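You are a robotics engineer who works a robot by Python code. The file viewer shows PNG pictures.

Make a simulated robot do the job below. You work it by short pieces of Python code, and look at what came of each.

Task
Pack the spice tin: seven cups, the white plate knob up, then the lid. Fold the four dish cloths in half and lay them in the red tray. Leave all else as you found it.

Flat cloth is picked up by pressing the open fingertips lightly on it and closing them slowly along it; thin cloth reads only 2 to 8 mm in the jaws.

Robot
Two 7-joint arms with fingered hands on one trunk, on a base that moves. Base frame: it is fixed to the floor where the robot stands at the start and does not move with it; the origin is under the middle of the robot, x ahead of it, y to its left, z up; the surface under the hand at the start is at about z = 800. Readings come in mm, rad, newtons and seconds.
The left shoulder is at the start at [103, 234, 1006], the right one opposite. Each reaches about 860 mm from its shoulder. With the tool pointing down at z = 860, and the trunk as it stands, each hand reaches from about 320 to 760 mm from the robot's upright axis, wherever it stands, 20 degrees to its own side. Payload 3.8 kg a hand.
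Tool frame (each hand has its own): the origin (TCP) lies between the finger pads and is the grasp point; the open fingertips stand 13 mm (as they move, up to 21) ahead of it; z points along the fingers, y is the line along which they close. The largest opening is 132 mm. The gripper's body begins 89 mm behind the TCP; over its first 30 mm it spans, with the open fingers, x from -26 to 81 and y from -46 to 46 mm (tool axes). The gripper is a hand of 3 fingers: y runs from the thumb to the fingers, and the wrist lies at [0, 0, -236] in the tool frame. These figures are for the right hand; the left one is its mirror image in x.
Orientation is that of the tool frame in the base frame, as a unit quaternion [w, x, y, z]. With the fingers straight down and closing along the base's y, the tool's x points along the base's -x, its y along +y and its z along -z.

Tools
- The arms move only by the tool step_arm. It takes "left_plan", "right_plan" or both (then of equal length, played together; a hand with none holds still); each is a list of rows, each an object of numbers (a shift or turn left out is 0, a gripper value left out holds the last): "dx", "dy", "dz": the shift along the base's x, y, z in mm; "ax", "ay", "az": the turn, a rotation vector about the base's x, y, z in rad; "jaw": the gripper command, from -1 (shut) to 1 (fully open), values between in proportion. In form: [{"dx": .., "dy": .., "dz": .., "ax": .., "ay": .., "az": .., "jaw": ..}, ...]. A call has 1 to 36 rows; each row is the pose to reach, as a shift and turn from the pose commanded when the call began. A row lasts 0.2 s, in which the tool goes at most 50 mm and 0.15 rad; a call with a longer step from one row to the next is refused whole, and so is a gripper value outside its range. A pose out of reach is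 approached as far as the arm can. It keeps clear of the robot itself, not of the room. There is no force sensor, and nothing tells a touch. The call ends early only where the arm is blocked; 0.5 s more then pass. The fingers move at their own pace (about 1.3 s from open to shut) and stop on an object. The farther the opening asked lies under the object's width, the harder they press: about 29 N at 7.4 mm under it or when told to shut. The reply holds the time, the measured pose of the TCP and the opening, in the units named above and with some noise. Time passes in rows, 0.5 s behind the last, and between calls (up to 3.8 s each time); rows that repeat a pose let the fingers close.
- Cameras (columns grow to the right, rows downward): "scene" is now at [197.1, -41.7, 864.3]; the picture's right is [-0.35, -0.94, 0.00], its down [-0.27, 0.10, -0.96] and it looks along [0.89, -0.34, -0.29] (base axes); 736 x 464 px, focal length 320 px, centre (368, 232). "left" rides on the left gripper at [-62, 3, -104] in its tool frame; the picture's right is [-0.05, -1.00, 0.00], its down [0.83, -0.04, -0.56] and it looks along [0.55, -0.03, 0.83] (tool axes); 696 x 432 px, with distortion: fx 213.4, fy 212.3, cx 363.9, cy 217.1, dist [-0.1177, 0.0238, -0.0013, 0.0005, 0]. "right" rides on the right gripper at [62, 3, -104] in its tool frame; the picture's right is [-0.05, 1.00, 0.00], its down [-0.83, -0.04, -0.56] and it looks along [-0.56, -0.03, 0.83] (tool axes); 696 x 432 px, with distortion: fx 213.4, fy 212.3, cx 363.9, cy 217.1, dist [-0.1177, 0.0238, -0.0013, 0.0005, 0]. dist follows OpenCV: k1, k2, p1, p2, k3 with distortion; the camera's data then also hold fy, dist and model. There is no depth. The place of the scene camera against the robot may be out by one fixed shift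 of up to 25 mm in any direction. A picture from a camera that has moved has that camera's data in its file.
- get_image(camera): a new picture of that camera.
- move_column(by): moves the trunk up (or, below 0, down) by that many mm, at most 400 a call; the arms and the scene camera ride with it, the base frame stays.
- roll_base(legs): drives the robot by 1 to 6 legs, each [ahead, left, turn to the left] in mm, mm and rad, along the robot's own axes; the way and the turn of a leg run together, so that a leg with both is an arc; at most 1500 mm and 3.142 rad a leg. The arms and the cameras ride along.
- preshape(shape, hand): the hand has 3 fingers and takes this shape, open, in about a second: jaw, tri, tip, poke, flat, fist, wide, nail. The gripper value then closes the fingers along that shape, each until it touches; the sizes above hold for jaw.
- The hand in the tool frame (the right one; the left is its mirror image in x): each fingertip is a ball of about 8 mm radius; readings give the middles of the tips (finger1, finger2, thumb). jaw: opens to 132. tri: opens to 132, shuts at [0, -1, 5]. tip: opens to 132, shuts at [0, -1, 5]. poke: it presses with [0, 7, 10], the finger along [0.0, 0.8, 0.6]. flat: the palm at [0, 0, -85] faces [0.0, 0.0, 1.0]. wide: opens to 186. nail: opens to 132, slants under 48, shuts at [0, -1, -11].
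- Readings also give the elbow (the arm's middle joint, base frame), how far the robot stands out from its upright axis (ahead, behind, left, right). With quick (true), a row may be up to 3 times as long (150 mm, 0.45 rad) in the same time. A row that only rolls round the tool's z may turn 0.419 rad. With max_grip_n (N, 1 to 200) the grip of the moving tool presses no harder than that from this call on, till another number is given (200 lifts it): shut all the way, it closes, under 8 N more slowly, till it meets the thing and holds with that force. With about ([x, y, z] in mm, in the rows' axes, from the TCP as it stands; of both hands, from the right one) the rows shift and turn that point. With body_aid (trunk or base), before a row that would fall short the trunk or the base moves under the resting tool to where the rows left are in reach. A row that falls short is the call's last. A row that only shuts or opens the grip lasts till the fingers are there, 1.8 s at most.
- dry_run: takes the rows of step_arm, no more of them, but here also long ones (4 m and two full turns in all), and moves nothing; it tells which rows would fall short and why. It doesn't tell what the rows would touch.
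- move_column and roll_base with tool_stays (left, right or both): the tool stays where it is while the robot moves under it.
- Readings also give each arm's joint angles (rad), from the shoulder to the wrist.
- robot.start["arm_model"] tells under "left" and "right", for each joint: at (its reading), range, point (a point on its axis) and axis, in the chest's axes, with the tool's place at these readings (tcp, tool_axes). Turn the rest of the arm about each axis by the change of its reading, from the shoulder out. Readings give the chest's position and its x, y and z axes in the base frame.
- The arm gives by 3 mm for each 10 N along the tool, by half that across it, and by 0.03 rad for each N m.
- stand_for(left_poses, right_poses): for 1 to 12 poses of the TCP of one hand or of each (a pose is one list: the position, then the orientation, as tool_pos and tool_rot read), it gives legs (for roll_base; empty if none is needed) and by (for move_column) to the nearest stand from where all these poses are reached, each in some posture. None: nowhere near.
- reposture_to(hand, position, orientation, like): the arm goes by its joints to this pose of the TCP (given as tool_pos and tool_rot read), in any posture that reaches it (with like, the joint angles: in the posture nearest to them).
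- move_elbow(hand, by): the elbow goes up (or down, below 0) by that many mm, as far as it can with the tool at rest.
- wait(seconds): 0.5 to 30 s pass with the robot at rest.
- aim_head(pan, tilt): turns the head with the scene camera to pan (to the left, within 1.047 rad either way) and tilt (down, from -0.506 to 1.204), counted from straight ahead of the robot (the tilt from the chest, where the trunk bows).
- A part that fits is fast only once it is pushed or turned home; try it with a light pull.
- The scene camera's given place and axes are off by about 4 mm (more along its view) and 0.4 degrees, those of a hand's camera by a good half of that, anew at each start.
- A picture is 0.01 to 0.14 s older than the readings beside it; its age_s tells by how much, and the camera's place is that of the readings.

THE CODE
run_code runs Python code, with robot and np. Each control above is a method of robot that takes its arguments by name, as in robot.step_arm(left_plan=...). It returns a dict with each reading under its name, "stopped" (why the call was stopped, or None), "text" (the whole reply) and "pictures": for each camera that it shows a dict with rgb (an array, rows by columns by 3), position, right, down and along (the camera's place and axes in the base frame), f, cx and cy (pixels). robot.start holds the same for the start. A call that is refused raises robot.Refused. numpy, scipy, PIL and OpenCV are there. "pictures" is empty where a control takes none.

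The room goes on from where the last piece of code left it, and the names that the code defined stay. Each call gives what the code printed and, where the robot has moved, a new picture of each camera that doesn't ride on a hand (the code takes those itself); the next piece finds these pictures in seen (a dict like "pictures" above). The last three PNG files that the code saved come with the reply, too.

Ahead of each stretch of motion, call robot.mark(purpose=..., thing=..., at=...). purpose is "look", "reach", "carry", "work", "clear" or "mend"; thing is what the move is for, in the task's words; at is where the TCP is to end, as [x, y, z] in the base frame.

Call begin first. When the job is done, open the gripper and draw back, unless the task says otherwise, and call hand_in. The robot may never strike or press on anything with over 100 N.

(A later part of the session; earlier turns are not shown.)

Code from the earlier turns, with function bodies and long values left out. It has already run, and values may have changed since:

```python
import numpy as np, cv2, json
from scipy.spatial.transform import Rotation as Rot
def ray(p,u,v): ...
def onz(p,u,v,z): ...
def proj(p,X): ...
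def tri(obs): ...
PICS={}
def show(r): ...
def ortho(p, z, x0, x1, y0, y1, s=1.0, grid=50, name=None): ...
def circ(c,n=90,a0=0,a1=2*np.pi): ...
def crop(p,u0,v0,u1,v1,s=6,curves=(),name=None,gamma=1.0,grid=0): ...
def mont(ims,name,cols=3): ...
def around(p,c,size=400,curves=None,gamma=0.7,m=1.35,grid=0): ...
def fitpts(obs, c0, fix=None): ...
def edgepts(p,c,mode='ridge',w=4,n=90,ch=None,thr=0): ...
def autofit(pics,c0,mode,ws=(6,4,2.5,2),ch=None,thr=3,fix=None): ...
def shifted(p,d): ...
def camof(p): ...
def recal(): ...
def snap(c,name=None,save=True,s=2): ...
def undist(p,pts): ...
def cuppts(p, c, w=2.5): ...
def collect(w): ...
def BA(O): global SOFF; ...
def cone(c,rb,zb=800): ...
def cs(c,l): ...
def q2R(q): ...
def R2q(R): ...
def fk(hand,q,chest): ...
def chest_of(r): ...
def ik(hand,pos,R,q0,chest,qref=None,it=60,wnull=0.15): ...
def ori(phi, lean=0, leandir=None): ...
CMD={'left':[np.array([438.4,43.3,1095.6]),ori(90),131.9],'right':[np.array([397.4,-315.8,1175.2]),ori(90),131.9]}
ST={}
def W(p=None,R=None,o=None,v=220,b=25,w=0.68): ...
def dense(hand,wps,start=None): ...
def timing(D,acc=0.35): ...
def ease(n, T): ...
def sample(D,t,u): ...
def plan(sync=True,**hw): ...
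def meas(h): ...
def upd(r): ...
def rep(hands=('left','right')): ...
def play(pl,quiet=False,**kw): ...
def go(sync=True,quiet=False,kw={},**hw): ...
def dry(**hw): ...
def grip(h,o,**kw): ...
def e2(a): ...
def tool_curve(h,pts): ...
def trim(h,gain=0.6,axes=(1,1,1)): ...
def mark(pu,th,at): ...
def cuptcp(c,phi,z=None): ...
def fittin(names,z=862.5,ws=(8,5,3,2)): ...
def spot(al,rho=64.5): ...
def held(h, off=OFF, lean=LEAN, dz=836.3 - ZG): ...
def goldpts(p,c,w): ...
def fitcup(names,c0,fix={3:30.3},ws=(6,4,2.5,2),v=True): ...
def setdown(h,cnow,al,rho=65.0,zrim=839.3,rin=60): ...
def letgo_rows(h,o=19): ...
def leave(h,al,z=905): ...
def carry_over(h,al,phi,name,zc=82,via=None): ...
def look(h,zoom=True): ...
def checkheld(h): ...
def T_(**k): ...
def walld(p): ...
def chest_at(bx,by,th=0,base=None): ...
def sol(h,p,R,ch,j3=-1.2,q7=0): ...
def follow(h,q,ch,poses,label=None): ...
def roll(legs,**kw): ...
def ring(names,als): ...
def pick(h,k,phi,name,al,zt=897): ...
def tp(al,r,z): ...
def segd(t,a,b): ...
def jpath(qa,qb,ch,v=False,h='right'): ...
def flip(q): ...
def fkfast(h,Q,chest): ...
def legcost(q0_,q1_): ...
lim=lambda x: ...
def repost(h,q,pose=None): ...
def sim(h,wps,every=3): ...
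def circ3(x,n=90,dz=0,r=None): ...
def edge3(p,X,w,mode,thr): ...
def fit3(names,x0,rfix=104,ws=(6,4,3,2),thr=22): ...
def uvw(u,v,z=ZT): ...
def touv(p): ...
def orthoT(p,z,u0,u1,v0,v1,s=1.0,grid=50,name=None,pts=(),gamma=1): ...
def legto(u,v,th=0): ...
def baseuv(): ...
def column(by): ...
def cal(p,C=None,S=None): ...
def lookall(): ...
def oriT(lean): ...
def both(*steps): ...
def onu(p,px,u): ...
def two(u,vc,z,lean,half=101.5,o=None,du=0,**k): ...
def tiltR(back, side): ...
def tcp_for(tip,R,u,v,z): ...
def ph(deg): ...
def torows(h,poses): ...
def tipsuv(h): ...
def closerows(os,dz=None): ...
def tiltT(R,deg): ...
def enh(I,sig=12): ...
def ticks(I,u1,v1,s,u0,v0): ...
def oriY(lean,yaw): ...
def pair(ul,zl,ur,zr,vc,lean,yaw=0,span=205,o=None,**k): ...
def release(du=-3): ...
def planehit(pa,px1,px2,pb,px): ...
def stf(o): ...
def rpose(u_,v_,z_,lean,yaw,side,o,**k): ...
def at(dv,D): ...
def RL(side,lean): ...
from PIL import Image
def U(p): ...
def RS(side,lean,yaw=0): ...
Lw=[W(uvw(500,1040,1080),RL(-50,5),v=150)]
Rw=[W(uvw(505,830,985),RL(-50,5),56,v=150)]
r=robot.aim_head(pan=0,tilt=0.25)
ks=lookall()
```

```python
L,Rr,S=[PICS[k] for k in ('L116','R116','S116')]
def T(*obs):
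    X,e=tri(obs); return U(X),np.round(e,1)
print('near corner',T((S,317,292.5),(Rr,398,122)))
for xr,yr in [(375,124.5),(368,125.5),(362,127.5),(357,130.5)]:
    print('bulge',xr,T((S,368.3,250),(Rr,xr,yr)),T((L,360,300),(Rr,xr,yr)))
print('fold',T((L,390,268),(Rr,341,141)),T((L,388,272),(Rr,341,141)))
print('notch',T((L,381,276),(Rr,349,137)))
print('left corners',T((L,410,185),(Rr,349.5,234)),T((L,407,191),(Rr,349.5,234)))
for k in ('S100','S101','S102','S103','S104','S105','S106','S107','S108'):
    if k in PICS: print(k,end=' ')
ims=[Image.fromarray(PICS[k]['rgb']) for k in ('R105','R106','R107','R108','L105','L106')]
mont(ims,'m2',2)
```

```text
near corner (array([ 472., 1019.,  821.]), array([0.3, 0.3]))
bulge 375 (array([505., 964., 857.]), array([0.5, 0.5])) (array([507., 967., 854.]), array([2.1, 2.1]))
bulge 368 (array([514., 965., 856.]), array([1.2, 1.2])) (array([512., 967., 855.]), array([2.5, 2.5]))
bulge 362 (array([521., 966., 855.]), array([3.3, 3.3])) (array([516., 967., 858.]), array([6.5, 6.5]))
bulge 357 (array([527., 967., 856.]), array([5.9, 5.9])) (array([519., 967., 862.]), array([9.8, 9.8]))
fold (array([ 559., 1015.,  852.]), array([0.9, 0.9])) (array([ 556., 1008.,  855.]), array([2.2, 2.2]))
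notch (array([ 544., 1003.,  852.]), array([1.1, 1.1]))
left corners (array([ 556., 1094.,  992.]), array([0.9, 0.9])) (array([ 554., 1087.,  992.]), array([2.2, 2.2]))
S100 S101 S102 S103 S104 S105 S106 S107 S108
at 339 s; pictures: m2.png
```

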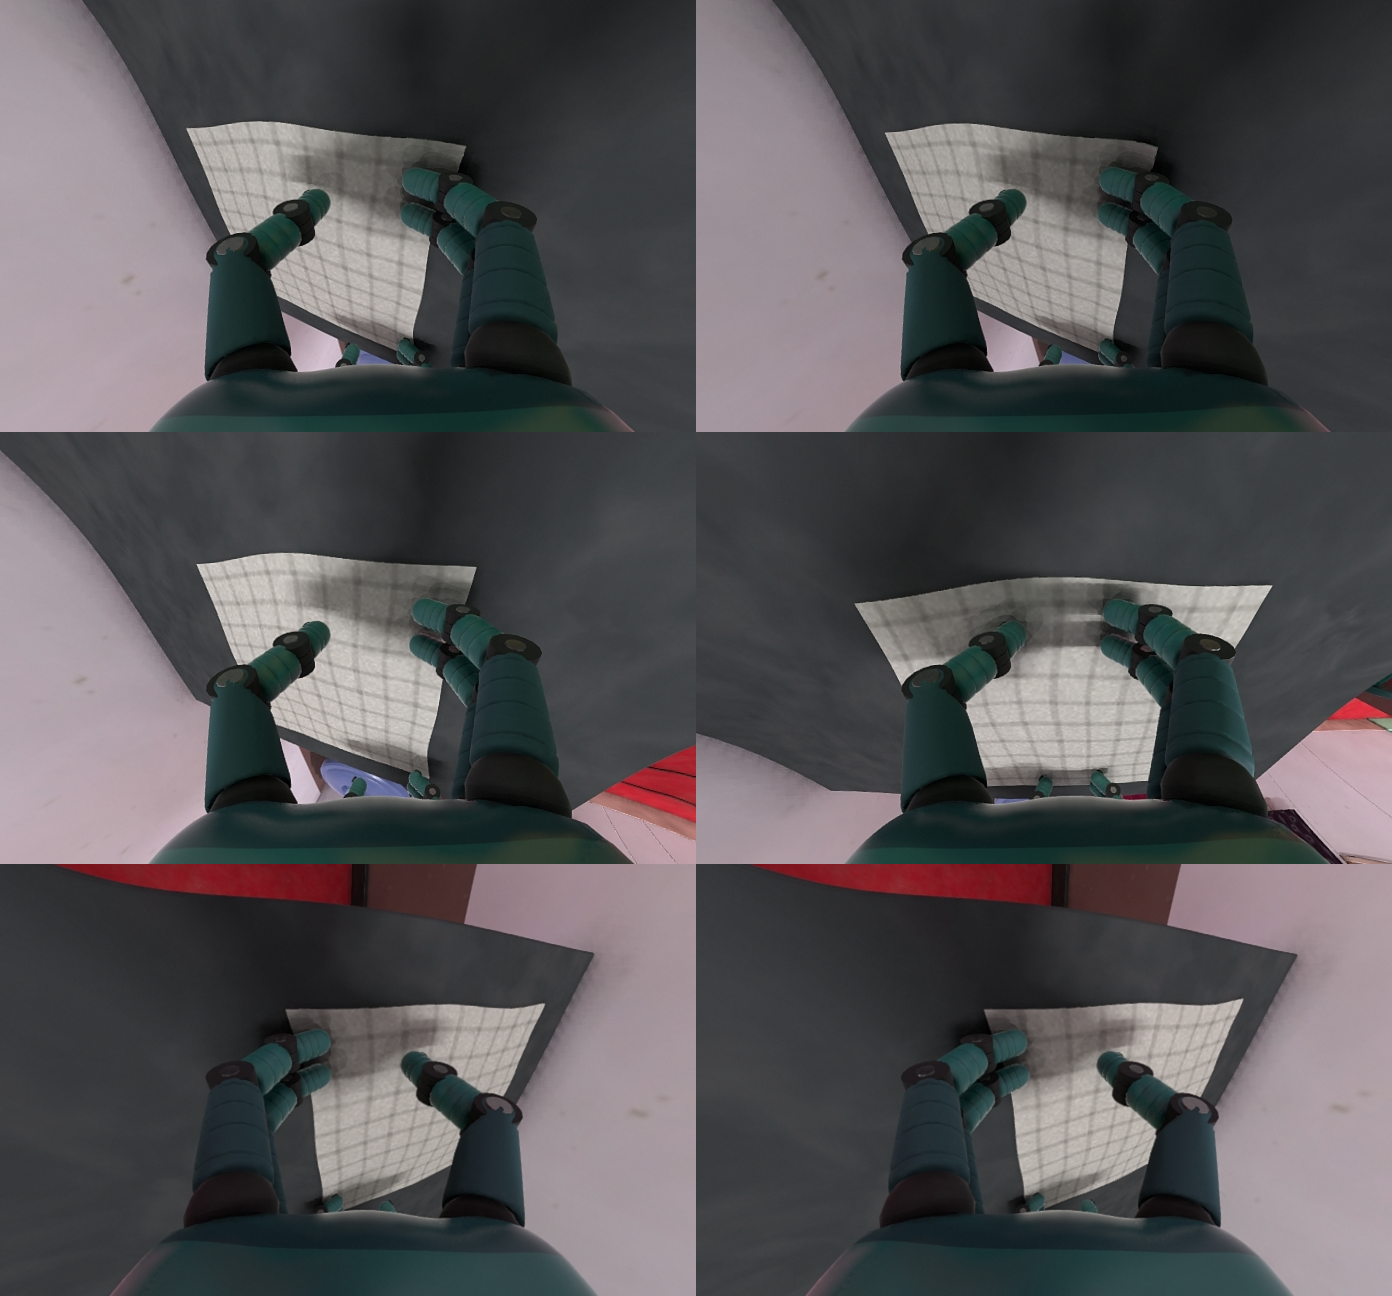

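```python
a=orthoT(PICS['R107'],801,660,920,780,1100,3,20,'a')
b=orthoT(PICS['R108'],801,370,680,790,1110,3,20,'b')
print(PICS['R107']['position'],U(np.array(PICS['R107']['position'])))
```

```text
[523.0585 726.1164 938.1624] [406. 798. 938.]
at 339 s; pictures: a.png, b.png
```

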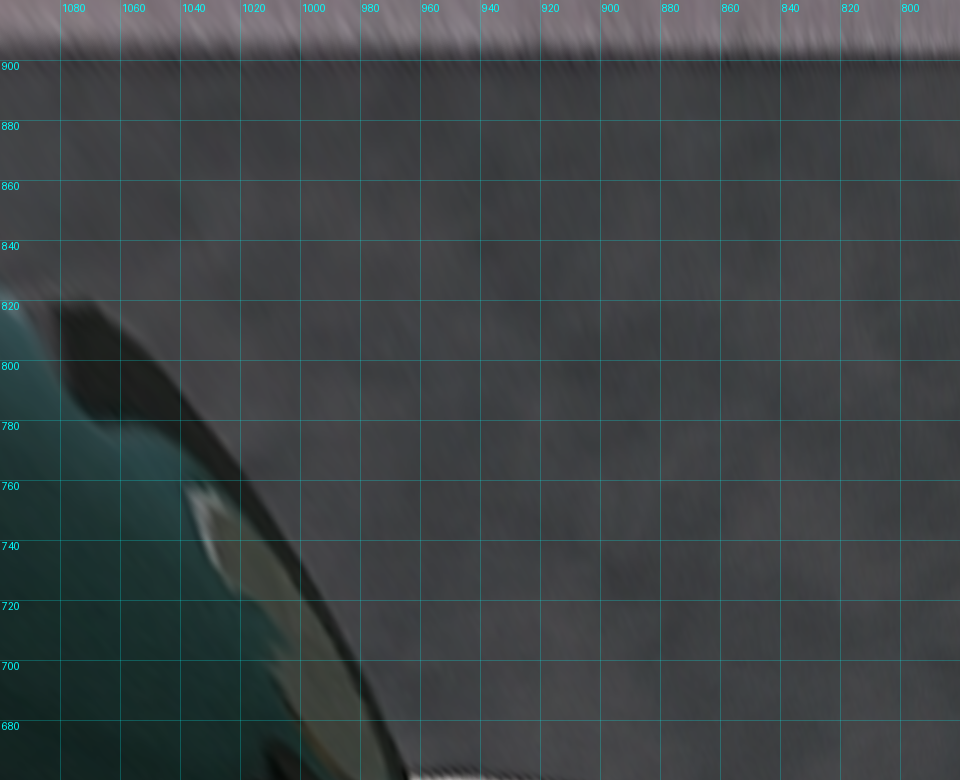

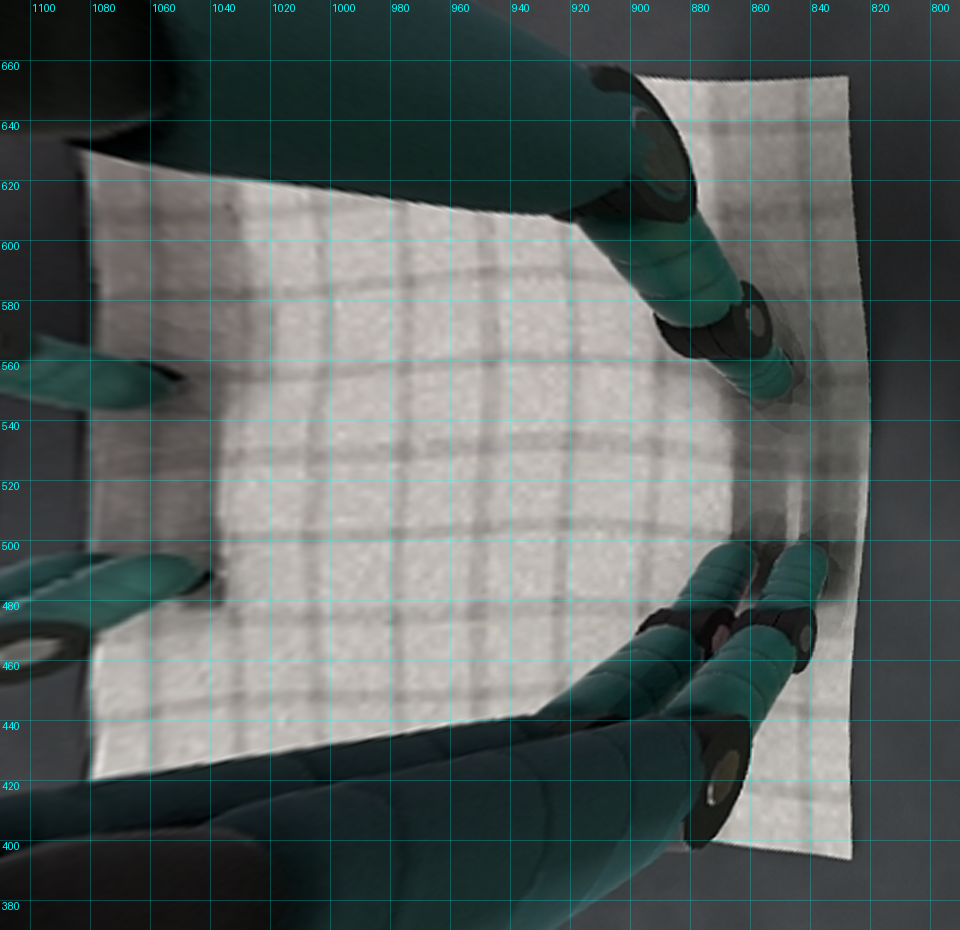

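```python
print(ST["left joints allow a turn about the tool's z of"])
Lw=[W(uvw(545,1035,1110),RS(-50,5,-65),v=150,b=5),W(uvw(570,1030,1125),RS(-50,5,-130),v=150)]
Rw=[W(uvw(510,895,965),RL(-68,3),56,v=150)]
dry(left=Lw,right=Rw)
ch=chest_of(ST)
_=follow('left',np.array(ST['left_joint angles']),ch,[(w['p'],w['R']) for w in Lw])
_=follow('right',np.array(ST['right_joint angles']),ch,[(w['p'],w['R']) for w in Rw]+[(uvw(512,1015,925),RL(-68,3))])
pl=plan(left=Lw,right=Rw)
print(len(pl['left']),[round((a[1]*b[1].inv()).magnitude(),2) for a,b in zip(pl['left'][1:],pl['left'][:-1])])
```

```text
[3.665, -2.269]
18 rows: every row is in reach
 [ 697.  939. 1110.] [ 2.7   0.81 -1.95  1.76 -1.76  1.31  0.3 ] 0.0 [ 431. 1184. 1342.]
 [ 721.  931. 1125.] [ 2.41  1.23 -1.73  1.66 -1.16  0.67 -1.42] 0.0 [ 438. 1319. 1271.]
 [641. 806. 965.] [ 1.21  0.88 -0.47  1.5   2.04 -1.13 -2.58] 0.0 [324. 491. 977.]
 [661. 925. 925.] [ 1.29  0.65 -0.64  1.43  1.86 -0.95 -2.51] 0.0 [365. 558. 957.]
18 [0.13, 0.13, 0.13, 0.13, 0.13, 0.13, 0.13, 0.13, 0.13, 0.13, 0.13, 0.13, 0.13, 0.13, 0.13, 0.13, 0.07]
at 339 s; pictures: scene
```

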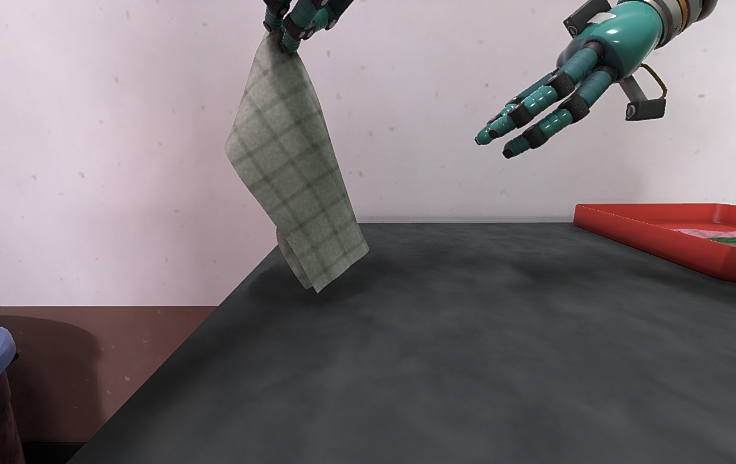

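```python
mark('mend','white dish cloth',uvw(510,895,965))
r=go(left=Lw,right=Rw)
ks=lookall(); print(ks)
mont([Image.fromarray(PICS[k]['rgb']) for k in ks],'m2',2)
```

```text
left pos [ 720.2  931.2 1127.8] err [-0.7  0.5  2.8] rerr [ 0.003 -0.005  0.012] open 4.3 elbow [436.9, 1322.2, 1272.7] q [2.419, 1.23, -1.73, 1.669, -1.199, 0.672, -1.374] tips [[-11.8, 6.8, 3.3], [12.6, 6.9, 3.5], [-0.1, -5.1, 0.7]]
right pos [641.2 805.2 965. ] err [ 0.3 -1.2  0. ] rerr [-0.003 -0.002  0.006] open 56.2 elbow [324.9, 495.9, 976.0] q [1.201, 0.873, -0.459, 1.491, 2.028, -1.145, -2.587] tips [[12.1, 35.9, 4.7], [-12.1, 37.8, 5.6], [-0.5, -36.6, 3.8]]
t 343.2 stopped None out [668.0, 280.0, 492.0, 498.0] chest [111.8, 948.2, 1106.5] base [81.4, 953.3, -0.155]
['L117', 'R117', 'S117']
at 344 s; pictures: scene, m2.png
```

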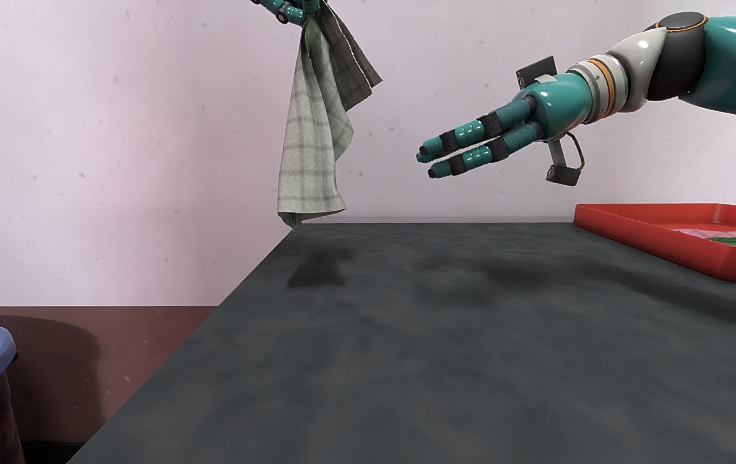

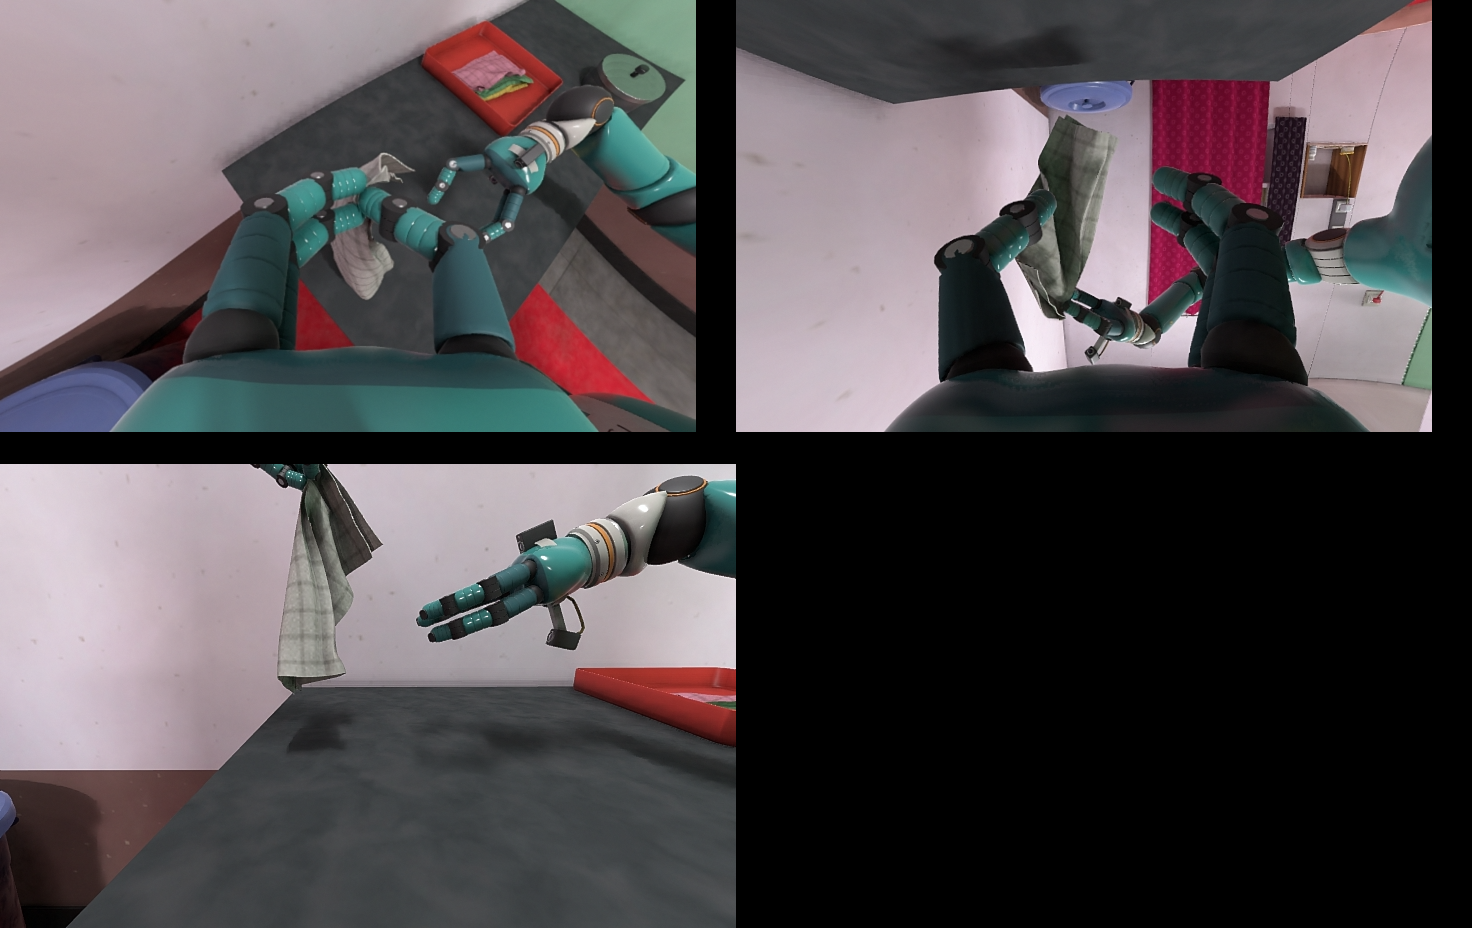

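```python
ks=lookall(); print(ks)
a=crop(PICS[ks[2]],255,90,375,240,7,name='a',grid=20,gamma=0.7)
b=crop(PICS[ks[0]],310,140,430,310,6,name='b',grid=20,gamma=0.7)
c=crop(PICS[ks[1]],270,100,400,330,5,name='c',grid=20,gamma=0.55)
```

```text
['L118', 'R118', 'S118']
at 344 s; pictures: a.png, b.png, c.png
```

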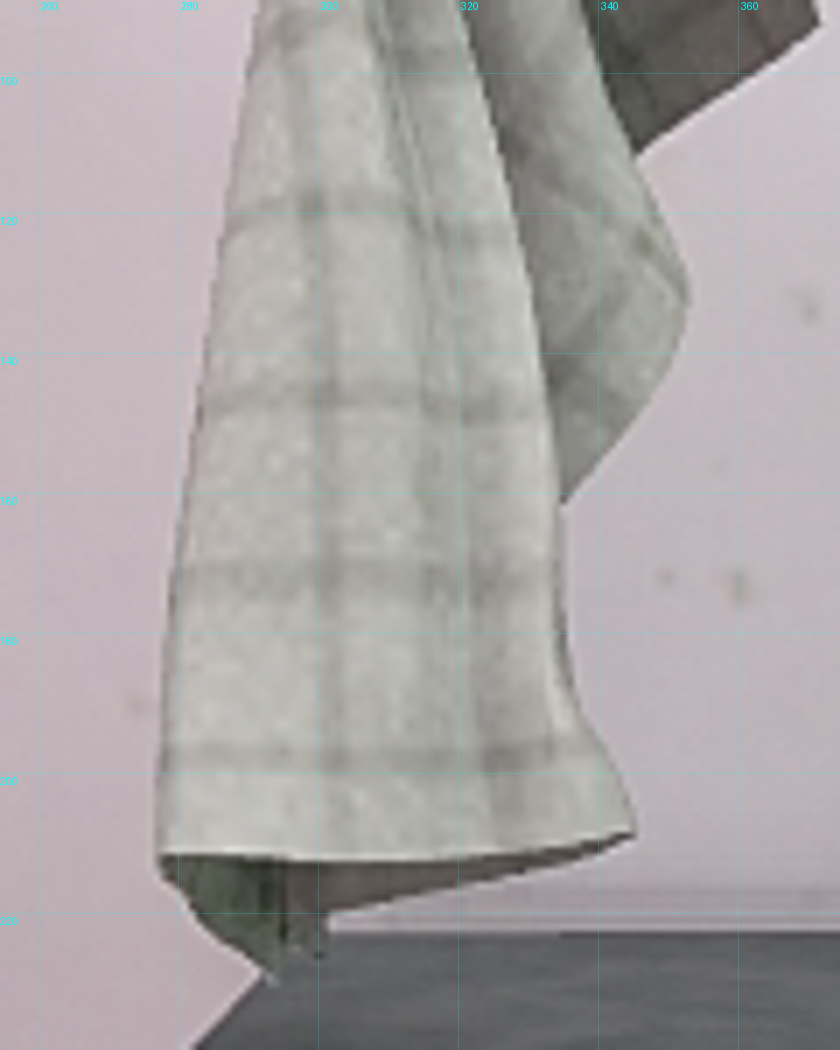

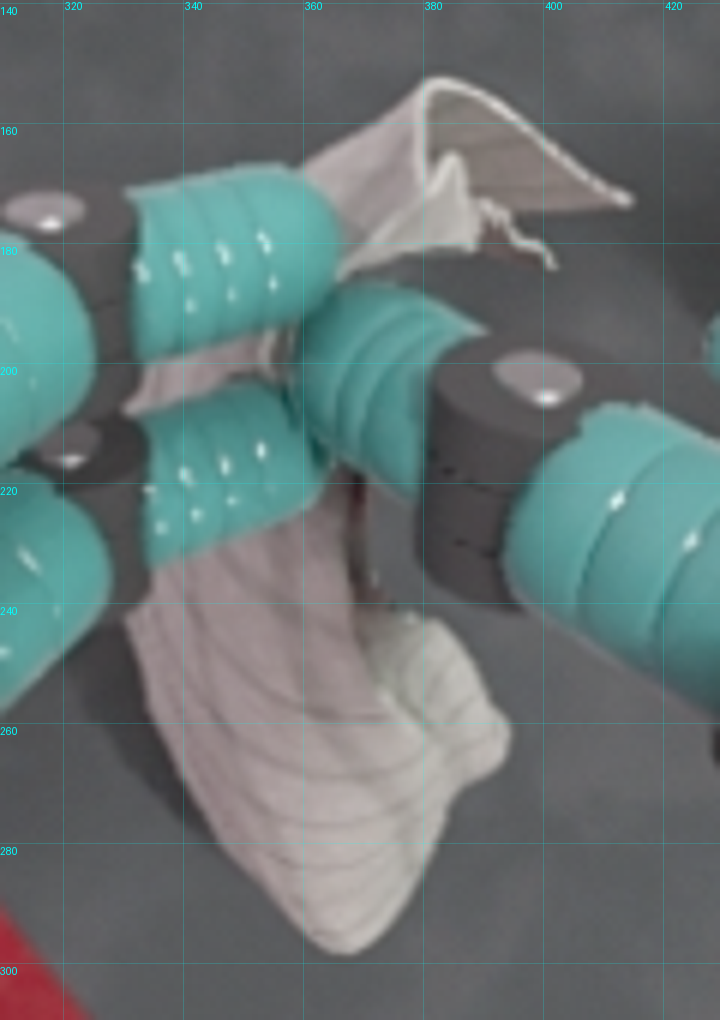

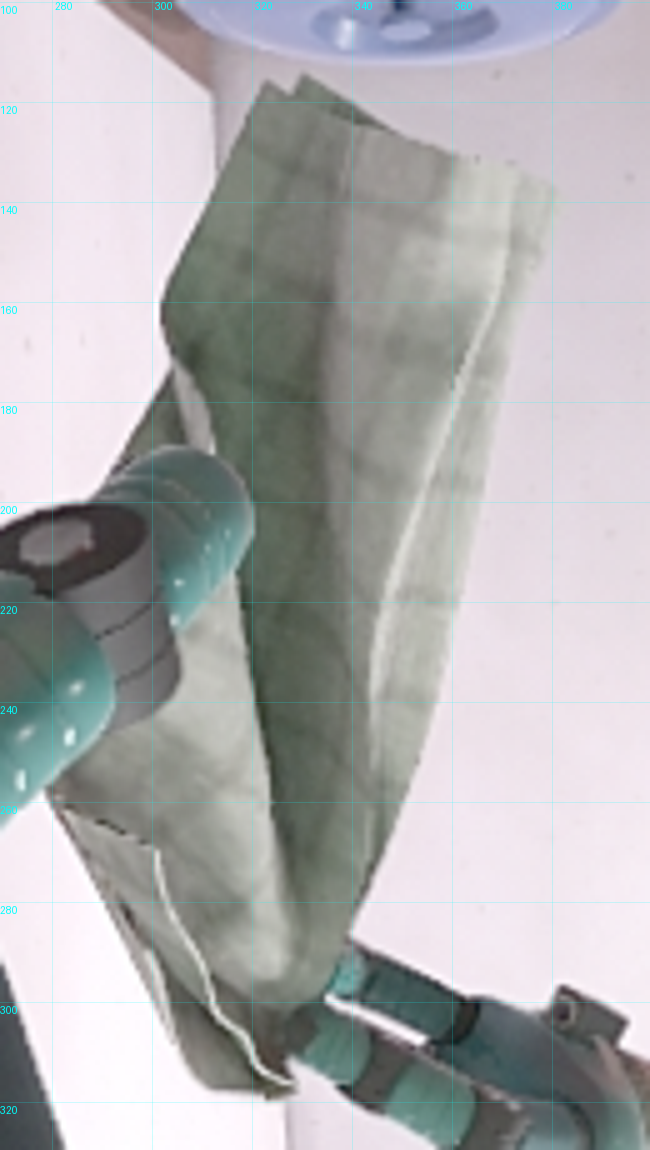

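```python
L,Rr,S=[PICS[k] for k in ('L118','R118','S118')]
print('apex',T((S,345,208.5),(Rr,358,129.5)),T((S,345,208.5),(Rr,352,127.5)),T((S,345,208.5),(Rr,364,131)),T((S,345,208.5),(L,394,261)))
print('bulge',T((S,277.5,212),(L,367,298)),T((S,277.5,212),(Rr,381,137)))
print('corners',T((S,294,229.5),(Rr,330,114.5)),T((S,300.5,226.5),(Rr,322.5,116)))
for z in (902,):
    for p in [(350,283),(360,296),(367,298),(374,293),(380,283),(385,272),(390,268.5),(393.5,265),(394.5,260),(391,254),(387,246),(382,242)]:
        X=onz(L,*p,z); print(p,U(X),'S',proj(S,X[None])[0].round(1),'R',proj(Rr,X[None])[0].round(1))
a=enh(crop(Rr,310,105,400,260,7,name='c',grid=0,gamma=0.55)) if False else crop(Rr,310,105,400,260,7,name='c',grid=10,gamma=0.6)
```

```text
apex (array([521., 991., 902.]), array([0.4, 0.4])) (array([527., 991., 901.]), array([0.2, 0.2])) (array([515., 990., 904.]), array([0.7, 0.7])) (array([516., 990., 903.]), array([0.5, 0.5]))
bulge (array([ 501., 1060.,  902.]), array([1.5, 1.5])) (array([ 498., 1061.,  901.]), array([1.7, 1.7]))
corners (array([ 562., 1060.,  868.]), array([0.6, 0.6])) (array([ 570., 1053.,  870.]), array([1.1, 1.1]))
(350, 283) [ 535. 1064.  902.] S [283.8 206.6] R [352.  140.5]
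(360, 296) [ 511. 1065.  902.] S [277.2 210.5] R [371.  139.9]
(367, 298) [ 501. 1059.  902.] S [280.4 212.1] R [378.2 139. ]
(374, 293) [ 500. 1046.  902.] S [292.1 212.3] R [379.5 137.2]
(380, 283) [ 505. 1029.  902.] S [308.9 211.3] R [375.1 134.9]
(385, 272) [ 512. 1012.  902.] S [325.6 210. ] R [367.9 132.3]
(390, 268.5) [ 511. 1002.  902.] S [334.2 210.2] R [368.7 130.4]
(393.5, 265) [511. 994. 902.] S [341.5 210.1] R [368.  128.9]
(394.5, 260) [516. 987. 902.] S [347.7 209.3] R [362.6 127.6]
(391, 254) [527. 985. 902.] S [350.2 207.6] R [350.9 127.6]
(387, 246) [541. 981. 902.] S [354.  205.5] R [335.6 127.5]
(382, 242) [551. 983. 902.] S [352.8 204.1] R [325.3 128.5]
at 344 s; pictures: c.png
```

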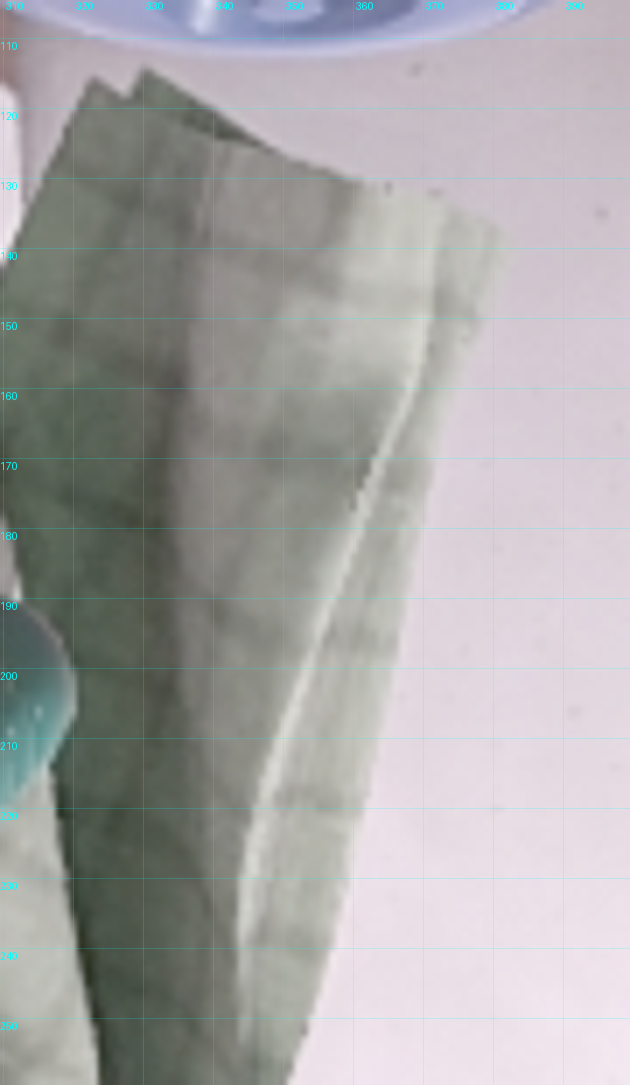

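```python
a=crop(S,290,150,355,235,12,name='a',grid=10,gamma=0.8)
c=enh(crop(Rr,315,110,390,215,9,name='c',grid=0),30); c.save('c.png')
o=np.array(Rr['position'])
for p in [(358,129.7),(352,127.7),(346,125.6),(340,124),(334,122),(328,119),(322.5,116)]:
    d=ray(Rr,*p); out=[]
    for t in np.arange(170,280,2.):
        X=o+d*t; x,y=proj(S,X[None])[0]
        ys=np.interp(x,[302,320,335,342,345],[220,216.5,213,210.5,208.5]); out.append((abs(y-ys),t,x))
    e,t,x=min([q for q in out if 298<q[2]<346]); X=o+d*t; print(p,U(X),round(e,1),round(x),'r',round(np.linalg.norm(X-meas('left')[0])))
for s_,r_ in [((340,195),(362,146)),((340,195),(355,144)),((334.5,171),(358,172)),((334.5,171),(350,170)),((332.5,148),(350,196)),((332.5,148),(343,193))]: print(s_,r_,T((S,*s_),(Rr,*r_)))
```

```text
(358, 129.7) [521. 990. 903.] 1.0 346 r 233
(352, 127.7) [527. 991. 901.] 0.1 345 r 234
(346, 125.6) [533. 995. 898.] 0.2 342 r 236
(340, 124) [ 540. 1000.  895.] 0.1 338 r 237
(334, 122) [ 551. 1025.  886.] 0.0 319 r 242
(328, 119) [ 557. 1025.  883.] 2.0 320 r 245
(322.5, 116) [ 564. 1027.  879.] 3.9 320 r 249
(340, 195) (362, 146) (array([518., 996., 918.]), array([0., 0.]))
(340, 195) (355, 144) (array([525., 996., 916.]), array([0.6, 0.6]))
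(334.5, 171) (358, 172) (array([ 523., 1001.,  944.]), array([0.2, 0.2]))
(334.5, 171) (350, 170) (array([ 531., 1002.,  942.]), array([1.1, 1.1]))
(332.5, 148) (350, 196) (array([ 533., 1004.,  969.]), array([0., 0.]))
(332.5, 148) (343, 193) (array([ 540., 1005.,  967.]), array([1.7, 1.7]))
at 344 s; pictures: a.png, c.png
```

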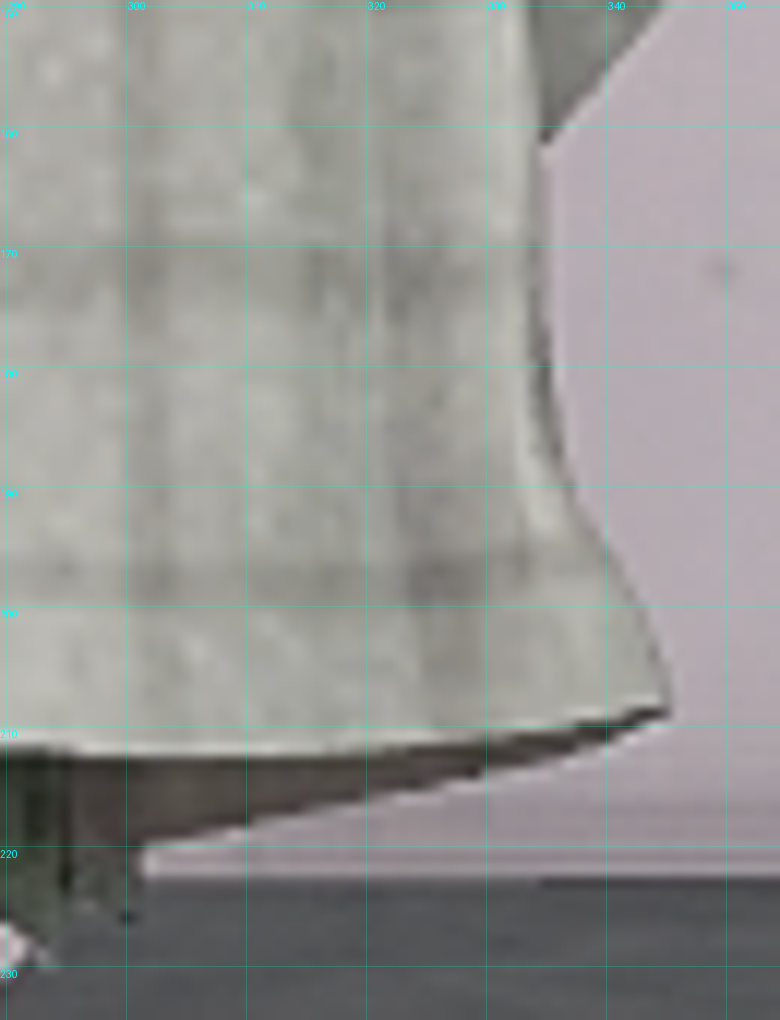

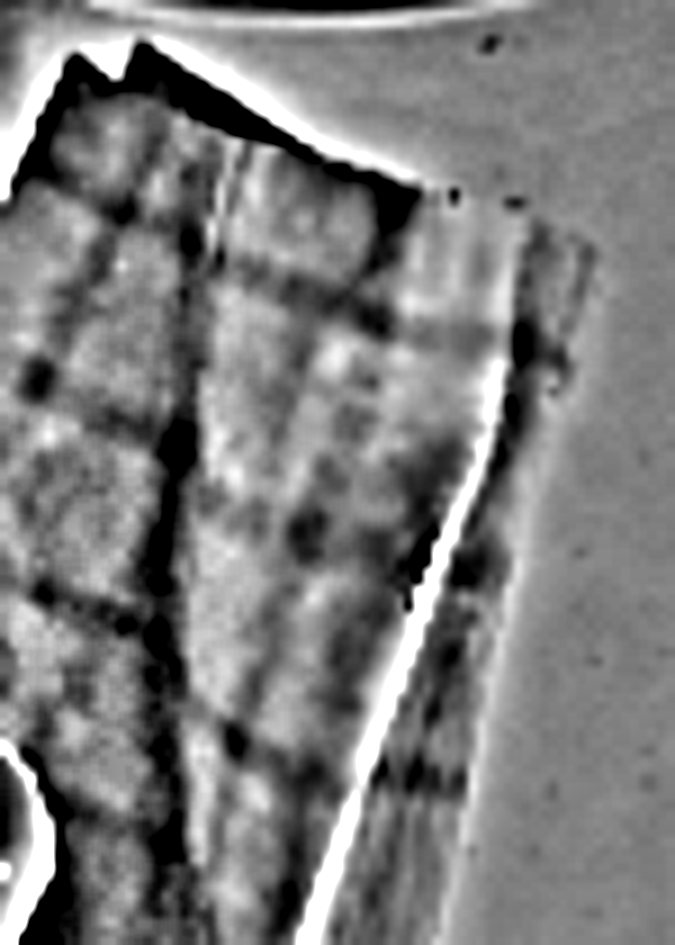

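```python
print(T((S,333.5,180),(Rr,366,163)))
Rg=RS(-68,0,-45); zt=Rg.apply([0,0,1]); print(touv(zt),zt[2], touv(Rg.apply([0,-1,0])))
Pg=uvw(517.5,1021.5,930)
Rw=[W(Pg-zt*62,Rg,70,v=150,b=20),W(Pg-zt*22,Rg,70,v=60)]
dry(right=Rw)
_=follow('right',np.array(ST['right_joint angles']),chest_of(ST),[(w['p'],w['R']) for w in Rw])
```

```text
(array([ 514., 1002.,  935.]), array([0.2, 0.2]))
[0.6556 0.6556] -0.3746065934159118 [ 0.7071 -0.7071]
10 rows: every row is in reach
 [621. 896. 953.] [ 1.1   0.73 -0.65  2.18  0.51 -0.99 -0.98] 0.1 [315. 525. 923.]
 [651. 918. 938.] [ 1.14  0.65 -0.69  2.04  0.48 -0.94 -1.01] 0.1 [332. 550. 918.]
at 344 s; pictures: scene
```

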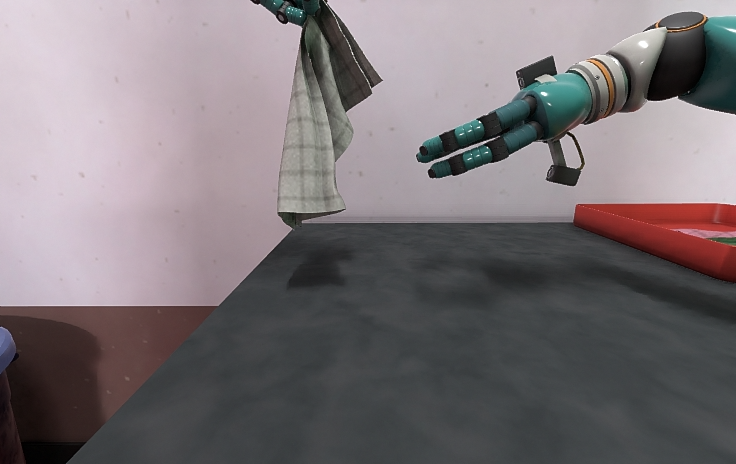

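```python
mark('mend','white dish cloth',Pg)
r=go(right=Rw)
ks=lookall(); print(ks); print(tipsuv('right'))
L,Rr,S=[PICS[k] for k in ks]
a=crop(S,230,90,420,260,5,name='a',grid=20,gamma=0.7)
b=crop(L,310,200,490,350,5,name='b',grid=20,gamma=0.7)
c=crop(Rr,260,90,480,300,4,name='c',grid=20,gamma=0.6)
```

```text
right pos [651.8 917.3 938.2] err [ 0.6 -1.  -0. ] rerr [ 0.002 -0.004  0.004] open 69.2 elbow [327.7, 546.4, 916.5] q [1.126, 0.653, -0.686, 2.037, 0.483, -0.929, -1.021] tips [[12.4, 43.9, 5.1], [-12.0, 44.1, 4.4], [-0.4, -44.2, 3.5]]
t 346.2 stopped None out [667.0, 280.0, 492.0, 435.0] chest [111.6, 948.2, 1107.0] base [81.4, 953.3, -0.155]
['L119', 'R119', 'S119']
[[ 472.7351 1037.2252  924.7493]
 [ 478.4817 1043.336   947.6736]
 [ 537.5709  977.5066  937.3194]]
at 346 s; pictures: scene, a.png, b.png, c.png
```

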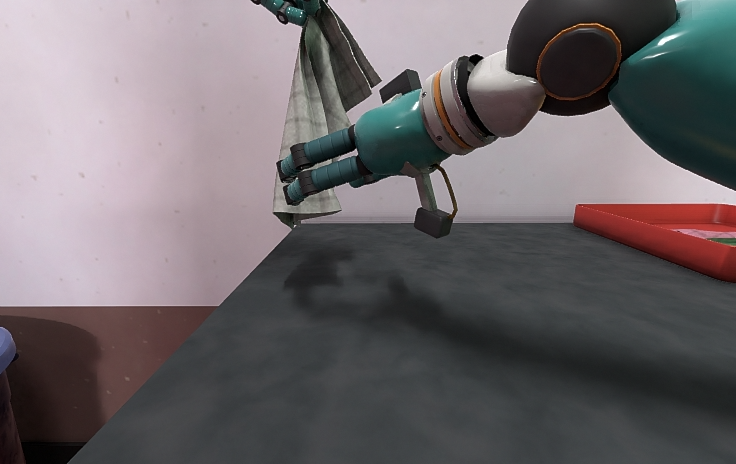

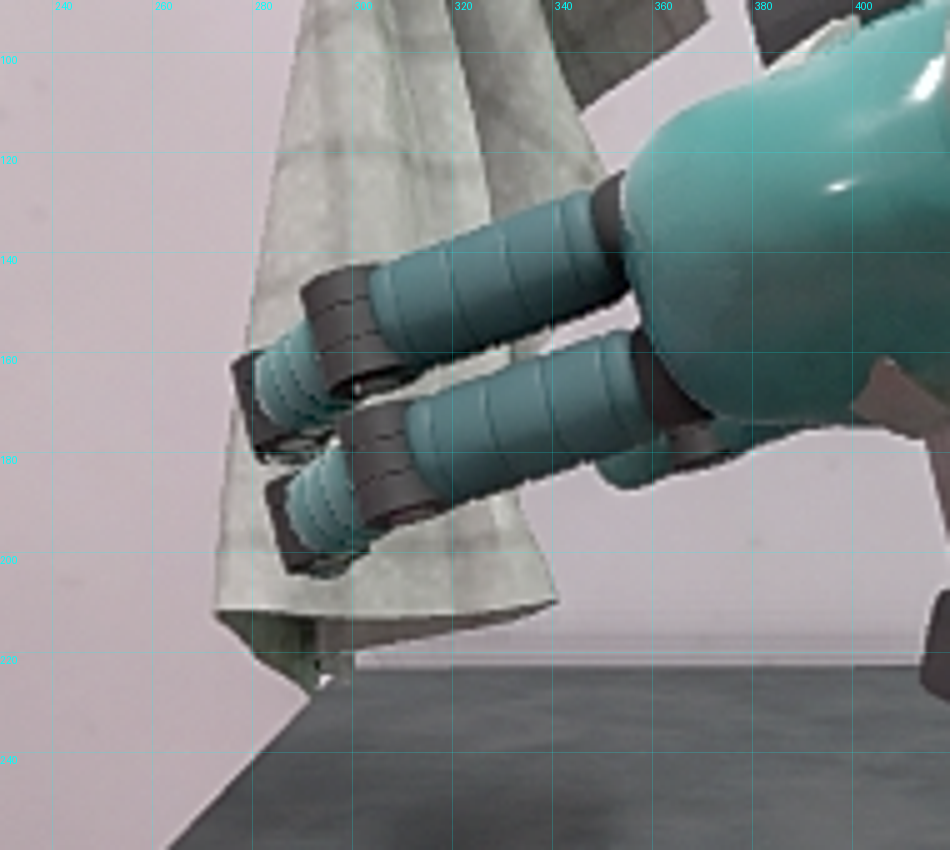

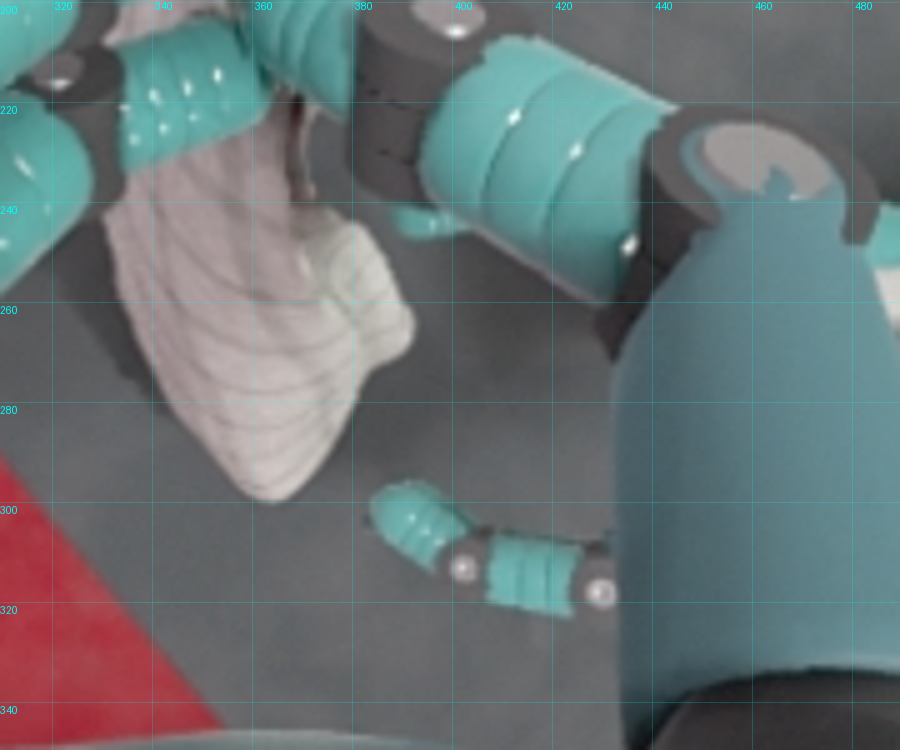

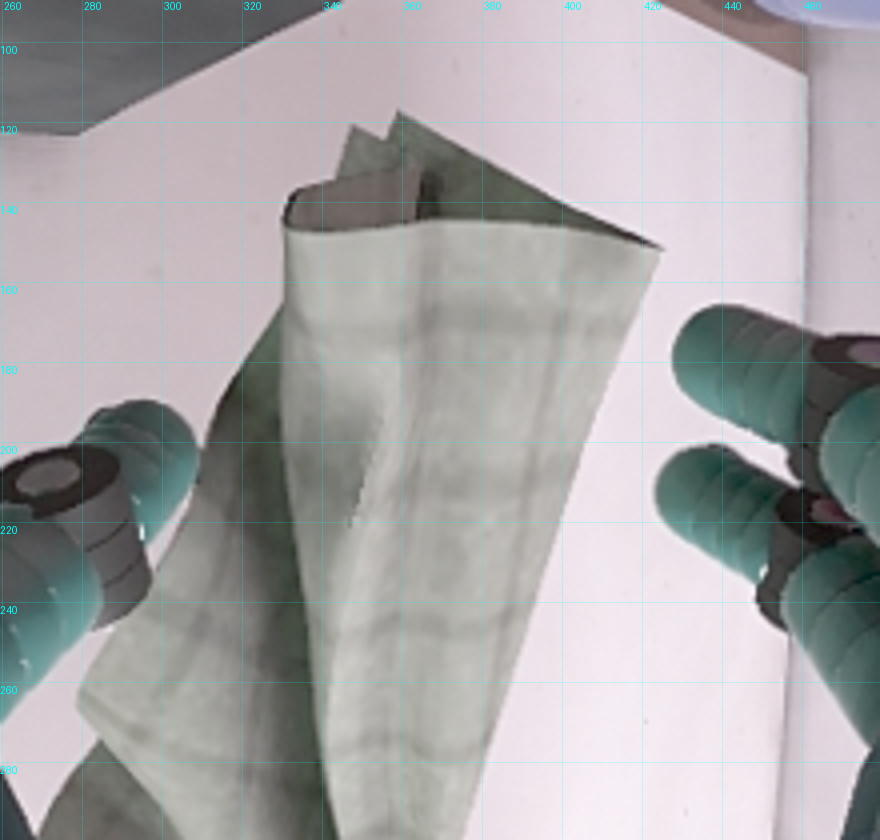

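```python
Pg2=Pg+zt*2
p0=CMD['right'][0]
rows=[(p0+(Pg2-p0)*f,Rg,o) for f,o in [(0.4,70),(0.8,68),(1,62),(1,52),(1,42),(1,32),(1,22),(1,14)]]
r=play({'right':rows})
ks=lookall(); print(ks); print(tipsuv('right'))
L,Rr,S=[PICS[k] for k in ks]
a=crop(S,230,90,420,260,5,name='a',grid=20,gamma=0.7)
b=crop(L,310,200,490,350,5,name='b',grid=20,gamma=0.7)
c=crop(Rr,260,90,480,300,4,name='c',grid=20,gamma=0.6)
```

```text
right pos [669.2 930.1 930.7] err [ 0.  -1.3  1.4] rerr [ 0.002 -0.006  0.004] open 14.3 elbow [338.3, 564.8, 916.7] q [1.157, 0.604, -0.71, 1.946, 0.469, -0.894, -1.037] tips [[11.7, 9.1, 2.1], [-11.8, 8.5, 1.6], [-0.1, -5.4, -1.2]]
t 349.2 stopped None out [667.0, 280.0, 492.0, 416.0] chest [111.6, 948.2, 1107.0] base [81.4, 953.3, -0.155]
['L120', 'R120', 'S120']
[[ 510.9188 1026.2495  919.0367]
 [ 517.0996 1031.6728  941.0649]
 [ 522.1028 1016.9605  931.2437]]
at 351 s; pictures: scene, a.png, b.png, c.png
```

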